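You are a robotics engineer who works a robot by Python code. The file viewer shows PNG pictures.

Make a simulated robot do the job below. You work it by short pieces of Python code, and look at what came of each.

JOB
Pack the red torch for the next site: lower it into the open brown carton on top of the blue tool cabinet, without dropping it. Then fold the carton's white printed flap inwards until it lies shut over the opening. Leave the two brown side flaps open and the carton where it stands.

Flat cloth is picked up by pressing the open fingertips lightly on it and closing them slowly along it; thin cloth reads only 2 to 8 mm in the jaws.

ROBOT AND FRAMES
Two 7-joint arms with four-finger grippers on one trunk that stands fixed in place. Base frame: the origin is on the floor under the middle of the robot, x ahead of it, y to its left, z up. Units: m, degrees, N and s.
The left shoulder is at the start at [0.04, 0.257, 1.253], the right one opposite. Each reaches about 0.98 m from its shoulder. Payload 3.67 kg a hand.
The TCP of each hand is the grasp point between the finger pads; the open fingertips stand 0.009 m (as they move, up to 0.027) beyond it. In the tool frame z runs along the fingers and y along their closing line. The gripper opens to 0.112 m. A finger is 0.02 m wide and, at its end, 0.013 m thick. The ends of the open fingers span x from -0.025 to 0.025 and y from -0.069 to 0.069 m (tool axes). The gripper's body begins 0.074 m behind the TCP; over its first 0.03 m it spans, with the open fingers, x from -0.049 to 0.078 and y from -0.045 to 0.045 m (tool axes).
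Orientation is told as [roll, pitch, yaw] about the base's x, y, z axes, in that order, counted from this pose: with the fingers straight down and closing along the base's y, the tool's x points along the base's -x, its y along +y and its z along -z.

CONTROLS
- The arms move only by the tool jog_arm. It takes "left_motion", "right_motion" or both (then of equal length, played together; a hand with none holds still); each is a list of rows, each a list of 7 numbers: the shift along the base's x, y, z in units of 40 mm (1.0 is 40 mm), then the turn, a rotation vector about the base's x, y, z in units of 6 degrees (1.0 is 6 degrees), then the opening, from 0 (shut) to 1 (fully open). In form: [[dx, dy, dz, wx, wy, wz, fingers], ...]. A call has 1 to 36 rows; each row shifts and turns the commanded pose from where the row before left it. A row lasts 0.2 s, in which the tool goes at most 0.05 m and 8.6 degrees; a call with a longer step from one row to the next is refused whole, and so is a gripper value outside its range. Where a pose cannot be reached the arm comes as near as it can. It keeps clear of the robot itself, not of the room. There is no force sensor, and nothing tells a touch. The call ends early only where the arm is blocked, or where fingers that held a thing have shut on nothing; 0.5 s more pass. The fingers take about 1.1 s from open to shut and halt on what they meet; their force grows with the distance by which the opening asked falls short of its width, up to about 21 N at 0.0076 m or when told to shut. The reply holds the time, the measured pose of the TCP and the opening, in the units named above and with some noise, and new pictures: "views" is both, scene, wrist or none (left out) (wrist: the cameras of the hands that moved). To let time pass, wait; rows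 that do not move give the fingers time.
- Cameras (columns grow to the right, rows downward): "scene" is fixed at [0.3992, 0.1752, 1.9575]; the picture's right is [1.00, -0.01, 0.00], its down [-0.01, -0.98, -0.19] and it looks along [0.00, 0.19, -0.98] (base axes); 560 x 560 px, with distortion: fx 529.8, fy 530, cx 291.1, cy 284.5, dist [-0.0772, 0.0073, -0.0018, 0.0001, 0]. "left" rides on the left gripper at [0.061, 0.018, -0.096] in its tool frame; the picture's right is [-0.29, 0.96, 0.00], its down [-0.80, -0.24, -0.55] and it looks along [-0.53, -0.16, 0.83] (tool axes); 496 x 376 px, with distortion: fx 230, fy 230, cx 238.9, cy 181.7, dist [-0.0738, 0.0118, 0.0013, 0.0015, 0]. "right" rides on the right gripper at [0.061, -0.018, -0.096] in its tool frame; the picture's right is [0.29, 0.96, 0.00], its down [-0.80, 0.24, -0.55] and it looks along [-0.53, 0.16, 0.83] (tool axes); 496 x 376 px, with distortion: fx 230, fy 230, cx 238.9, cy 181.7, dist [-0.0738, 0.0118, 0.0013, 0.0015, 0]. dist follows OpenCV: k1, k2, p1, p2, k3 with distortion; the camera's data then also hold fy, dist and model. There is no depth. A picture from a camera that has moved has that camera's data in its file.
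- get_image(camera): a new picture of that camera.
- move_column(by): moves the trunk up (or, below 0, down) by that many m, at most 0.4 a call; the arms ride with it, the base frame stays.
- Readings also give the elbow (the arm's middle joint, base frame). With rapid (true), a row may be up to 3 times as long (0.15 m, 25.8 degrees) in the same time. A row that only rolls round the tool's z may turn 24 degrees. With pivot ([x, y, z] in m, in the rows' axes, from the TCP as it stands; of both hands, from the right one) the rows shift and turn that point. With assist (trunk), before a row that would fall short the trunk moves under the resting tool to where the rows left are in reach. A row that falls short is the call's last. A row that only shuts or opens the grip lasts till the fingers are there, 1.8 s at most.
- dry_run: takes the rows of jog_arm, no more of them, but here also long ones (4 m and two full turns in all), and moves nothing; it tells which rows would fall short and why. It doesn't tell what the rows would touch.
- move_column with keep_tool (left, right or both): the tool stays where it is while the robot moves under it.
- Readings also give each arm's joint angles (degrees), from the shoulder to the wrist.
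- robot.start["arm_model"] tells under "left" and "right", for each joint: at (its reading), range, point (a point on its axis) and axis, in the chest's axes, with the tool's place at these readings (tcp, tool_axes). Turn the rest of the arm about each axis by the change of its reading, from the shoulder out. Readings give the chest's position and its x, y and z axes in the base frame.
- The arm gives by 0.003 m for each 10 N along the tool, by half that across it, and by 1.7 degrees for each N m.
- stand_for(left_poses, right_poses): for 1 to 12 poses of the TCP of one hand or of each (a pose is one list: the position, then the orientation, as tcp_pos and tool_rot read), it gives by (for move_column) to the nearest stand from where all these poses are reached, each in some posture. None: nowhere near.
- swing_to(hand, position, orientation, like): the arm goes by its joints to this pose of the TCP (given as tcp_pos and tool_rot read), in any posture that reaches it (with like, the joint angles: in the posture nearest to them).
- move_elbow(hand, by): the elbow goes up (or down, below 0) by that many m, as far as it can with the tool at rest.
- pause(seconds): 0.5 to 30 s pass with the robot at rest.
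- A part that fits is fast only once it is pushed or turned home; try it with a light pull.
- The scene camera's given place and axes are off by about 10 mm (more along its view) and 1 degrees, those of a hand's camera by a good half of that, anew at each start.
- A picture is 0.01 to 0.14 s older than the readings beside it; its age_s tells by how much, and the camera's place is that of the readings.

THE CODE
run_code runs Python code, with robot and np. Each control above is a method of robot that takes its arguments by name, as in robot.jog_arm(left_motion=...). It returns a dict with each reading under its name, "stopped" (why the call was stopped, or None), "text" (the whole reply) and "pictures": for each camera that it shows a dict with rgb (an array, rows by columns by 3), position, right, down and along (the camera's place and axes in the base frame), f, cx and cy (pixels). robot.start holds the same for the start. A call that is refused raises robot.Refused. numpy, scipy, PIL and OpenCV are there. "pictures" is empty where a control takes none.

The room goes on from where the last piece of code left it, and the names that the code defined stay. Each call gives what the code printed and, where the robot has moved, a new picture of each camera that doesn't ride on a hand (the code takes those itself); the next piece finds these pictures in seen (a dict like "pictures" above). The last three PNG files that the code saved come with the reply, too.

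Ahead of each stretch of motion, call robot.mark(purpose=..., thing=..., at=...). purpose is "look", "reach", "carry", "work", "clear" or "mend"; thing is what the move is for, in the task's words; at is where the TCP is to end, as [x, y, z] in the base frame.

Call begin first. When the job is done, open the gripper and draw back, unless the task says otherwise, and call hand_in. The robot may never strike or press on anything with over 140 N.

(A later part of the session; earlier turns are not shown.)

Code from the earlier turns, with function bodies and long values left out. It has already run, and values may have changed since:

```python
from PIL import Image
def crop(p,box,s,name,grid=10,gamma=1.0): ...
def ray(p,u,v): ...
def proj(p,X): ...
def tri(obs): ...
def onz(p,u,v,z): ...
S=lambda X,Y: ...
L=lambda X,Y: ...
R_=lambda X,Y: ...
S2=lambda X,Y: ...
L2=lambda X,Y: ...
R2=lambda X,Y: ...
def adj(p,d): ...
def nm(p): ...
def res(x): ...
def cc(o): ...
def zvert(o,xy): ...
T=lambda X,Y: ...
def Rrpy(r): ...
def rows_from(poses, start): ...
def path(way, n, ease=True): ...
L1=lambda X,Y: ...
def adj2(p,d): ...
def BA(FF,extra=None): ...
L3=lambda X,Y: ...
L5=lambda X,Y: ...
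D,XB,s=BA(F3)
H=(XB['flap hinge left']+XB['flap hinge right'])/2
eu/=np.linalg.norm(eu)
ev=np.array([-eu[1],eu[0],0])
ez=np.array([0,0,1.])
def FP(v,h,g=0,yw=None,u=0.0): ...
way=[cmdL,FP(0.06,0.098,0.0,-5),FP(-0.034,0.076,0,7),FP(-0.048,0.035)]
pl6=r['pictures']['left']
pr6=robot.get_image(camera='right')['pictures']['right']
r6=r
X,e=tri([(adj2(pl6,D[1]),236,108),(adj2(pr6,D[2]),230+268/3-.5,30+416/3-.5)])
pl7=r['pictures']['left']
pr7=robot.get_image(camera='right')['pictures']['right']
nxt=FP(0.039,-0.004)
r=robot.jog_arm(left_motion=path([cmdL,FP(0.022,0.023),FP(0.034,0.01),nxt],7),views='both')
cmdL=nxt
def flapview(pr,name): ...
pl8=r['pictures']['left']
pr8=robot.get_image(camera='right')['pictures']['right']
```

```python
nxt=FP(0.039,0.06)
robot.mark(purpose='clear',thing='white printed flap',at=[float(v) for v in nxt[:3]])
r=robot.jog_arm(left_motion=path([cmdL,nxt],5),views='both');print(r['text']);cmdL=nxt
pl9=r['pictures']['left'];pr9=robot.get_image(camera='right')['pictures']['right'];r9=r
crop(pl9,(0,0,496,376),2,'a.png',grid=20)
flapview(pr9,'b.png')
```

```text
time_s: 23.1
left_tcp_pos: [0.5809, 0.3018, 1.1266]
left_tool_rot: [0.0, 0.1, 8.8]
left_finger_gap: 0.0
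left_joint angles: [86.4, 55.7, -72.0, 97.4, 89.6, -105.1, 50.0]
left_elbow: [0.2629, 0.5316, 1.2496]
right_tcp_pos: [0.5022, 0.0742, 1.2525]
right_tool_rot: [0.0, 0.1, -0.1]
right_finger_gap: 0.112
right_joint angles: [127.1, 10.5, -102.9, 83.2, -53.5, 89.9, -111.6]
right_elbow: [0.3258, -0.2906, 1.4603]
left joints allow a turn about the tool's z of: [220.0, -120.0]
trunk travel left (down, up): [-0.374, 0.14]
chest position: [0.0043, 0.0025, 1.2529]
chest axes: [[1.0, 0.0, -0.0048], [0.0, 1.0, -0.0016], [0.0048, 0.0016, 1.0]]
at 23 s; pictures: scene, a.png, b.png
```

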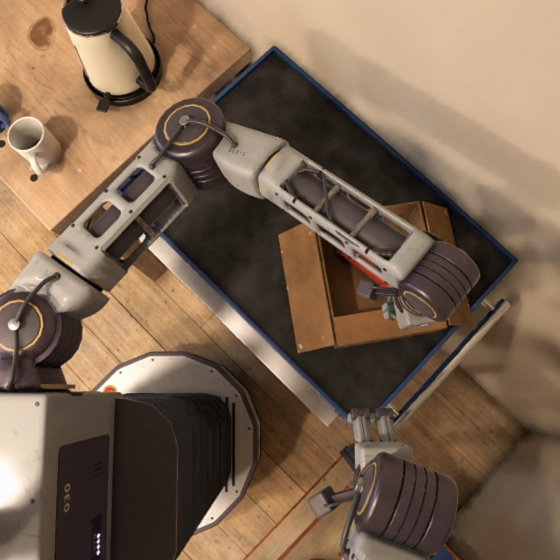

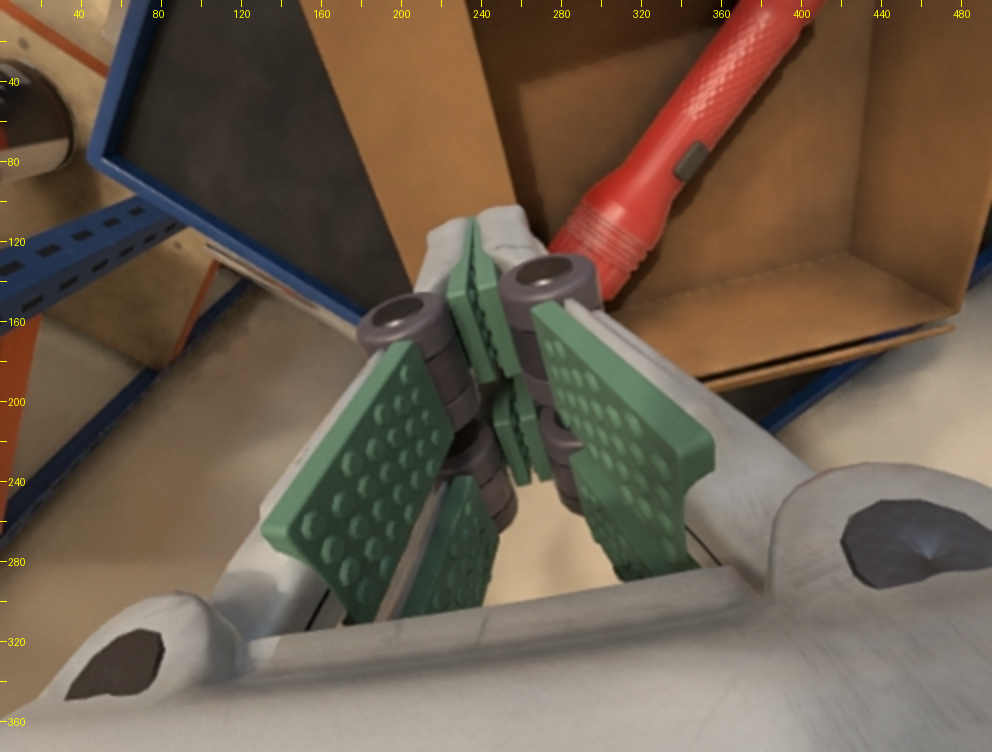

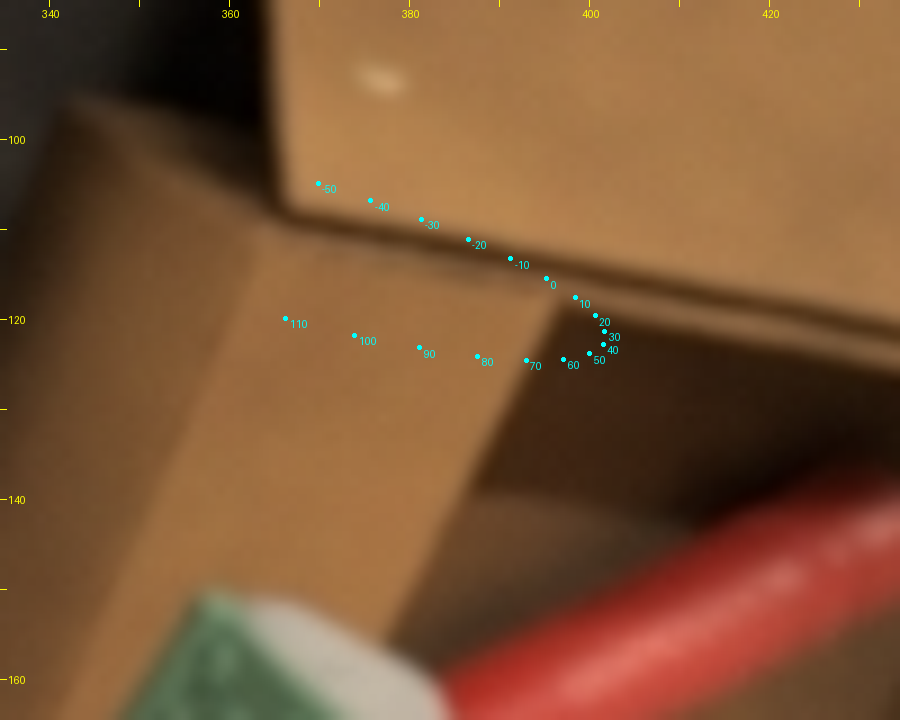

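```python
nxt=[0.52,0.46,1.185,0,0,8.7,1]
rows=path([cmdL,nxt],8)
dr=robot.dry_run(left_motion=rows)['text'];print(dr)
if 'every row' in dr:
    robot.mark(purpose='clear',thing='white printed flap',at=nxt[:3])
    r=robot.jog_arm(left_motion=rows,views='both');print(r['text']);cmdL=nxt
    crop(r['pictures']['scene'],(260,180,500,380),4,'a.png')
    flapview(robot.get_image(camera='right')['pictures']['right'],'b.png')
    crop(r['pictures']['left'],(0,0,496,376),2,'c.png',grid=20)
```

```text
every row is in reach
time_s: 25.1
left_tcp_pos: [0.5187, 0.4604, 1.1877]
left_tool_rot: [-0.2, -0.1, 8.7]
left_finger_gap: 0.1121
left_joint angles: [89.9, 74.4, -67.8, 99.0, 93.5, -111.4, 34.0]
left_elbow: [0.1624, 0.5892, 1.263]
right_tcp_pos: [0.5023, 0.0743, 1.2526]
right_tool_rot: [0.0, 0.1, -0.1]
right_finger_gap: 0.112
right_joint angles: [127.0, 10.6, -102.9, 83.2, -53.6, 89.9, -111.7]
right_elbow: [0.3258, -0.2906, 1.4603]
left joints allow a turn about the tool's z of: [200.0, -130.0]
trunk travel left (down, up): [-0.374, 0.14]
chest position: [0.0054, 0.0032, 1.2525]
chest axes: [[1.0, 0.0, -0.0042], [0.0, 1.0, -0.0023], [0.0042, 0.0023, 1.0]]
at 25 s; pictures: scene, a.png, b.png, c.png
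```

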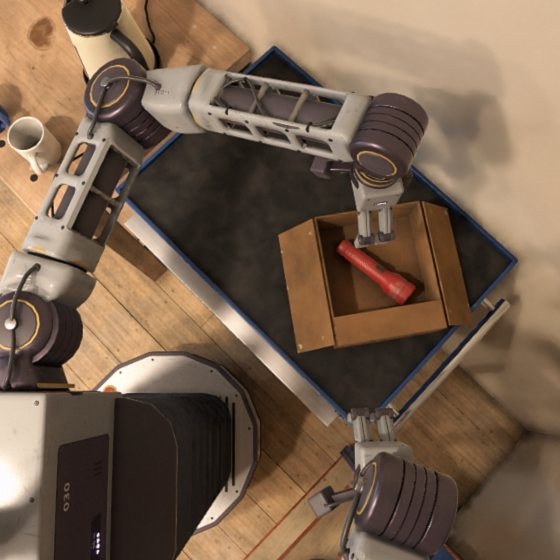

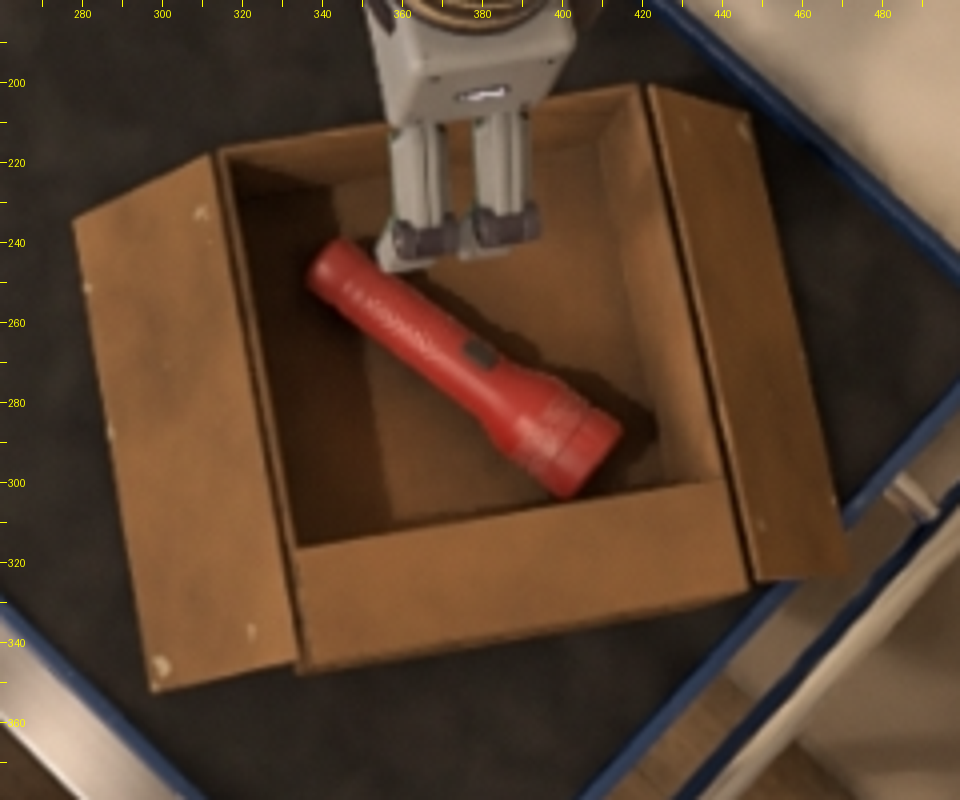

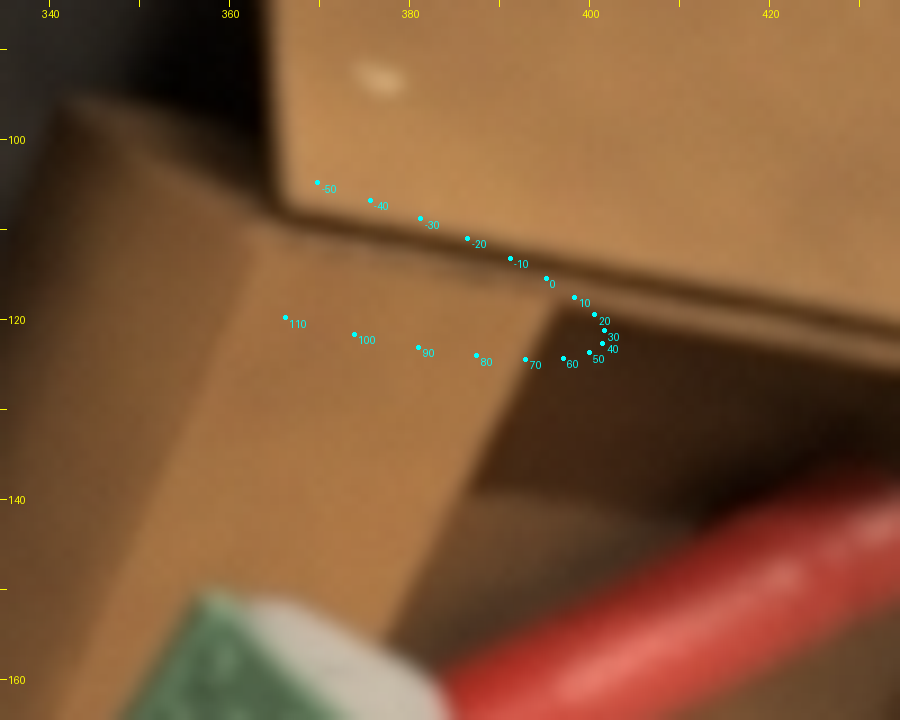

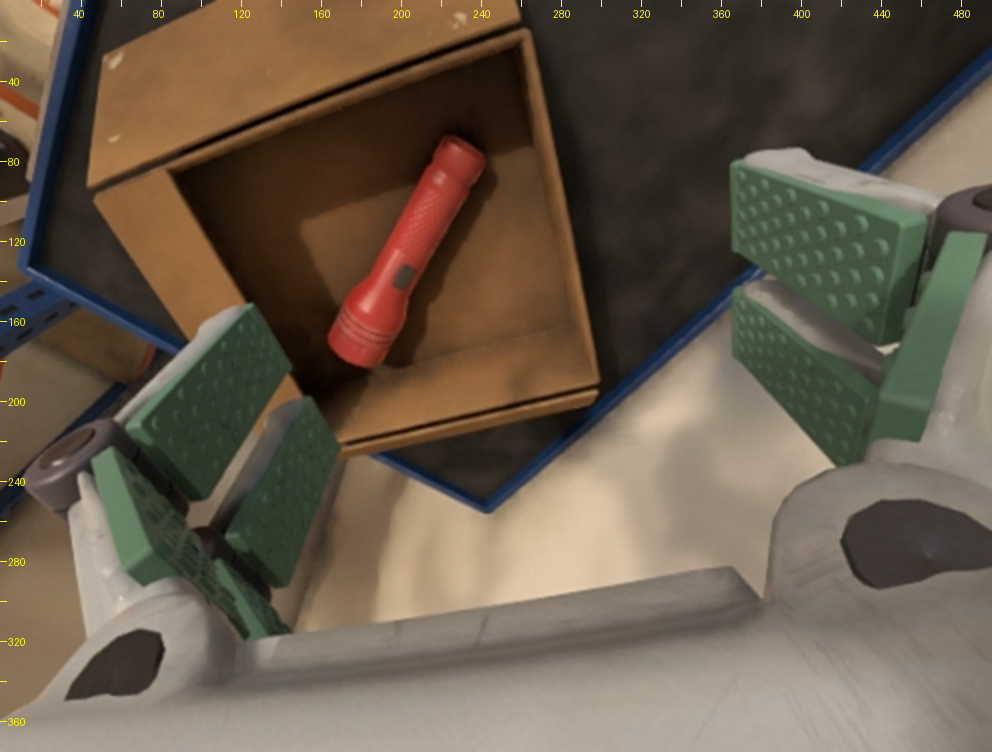

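Request:
hand_in()

```text
Handed in.
```

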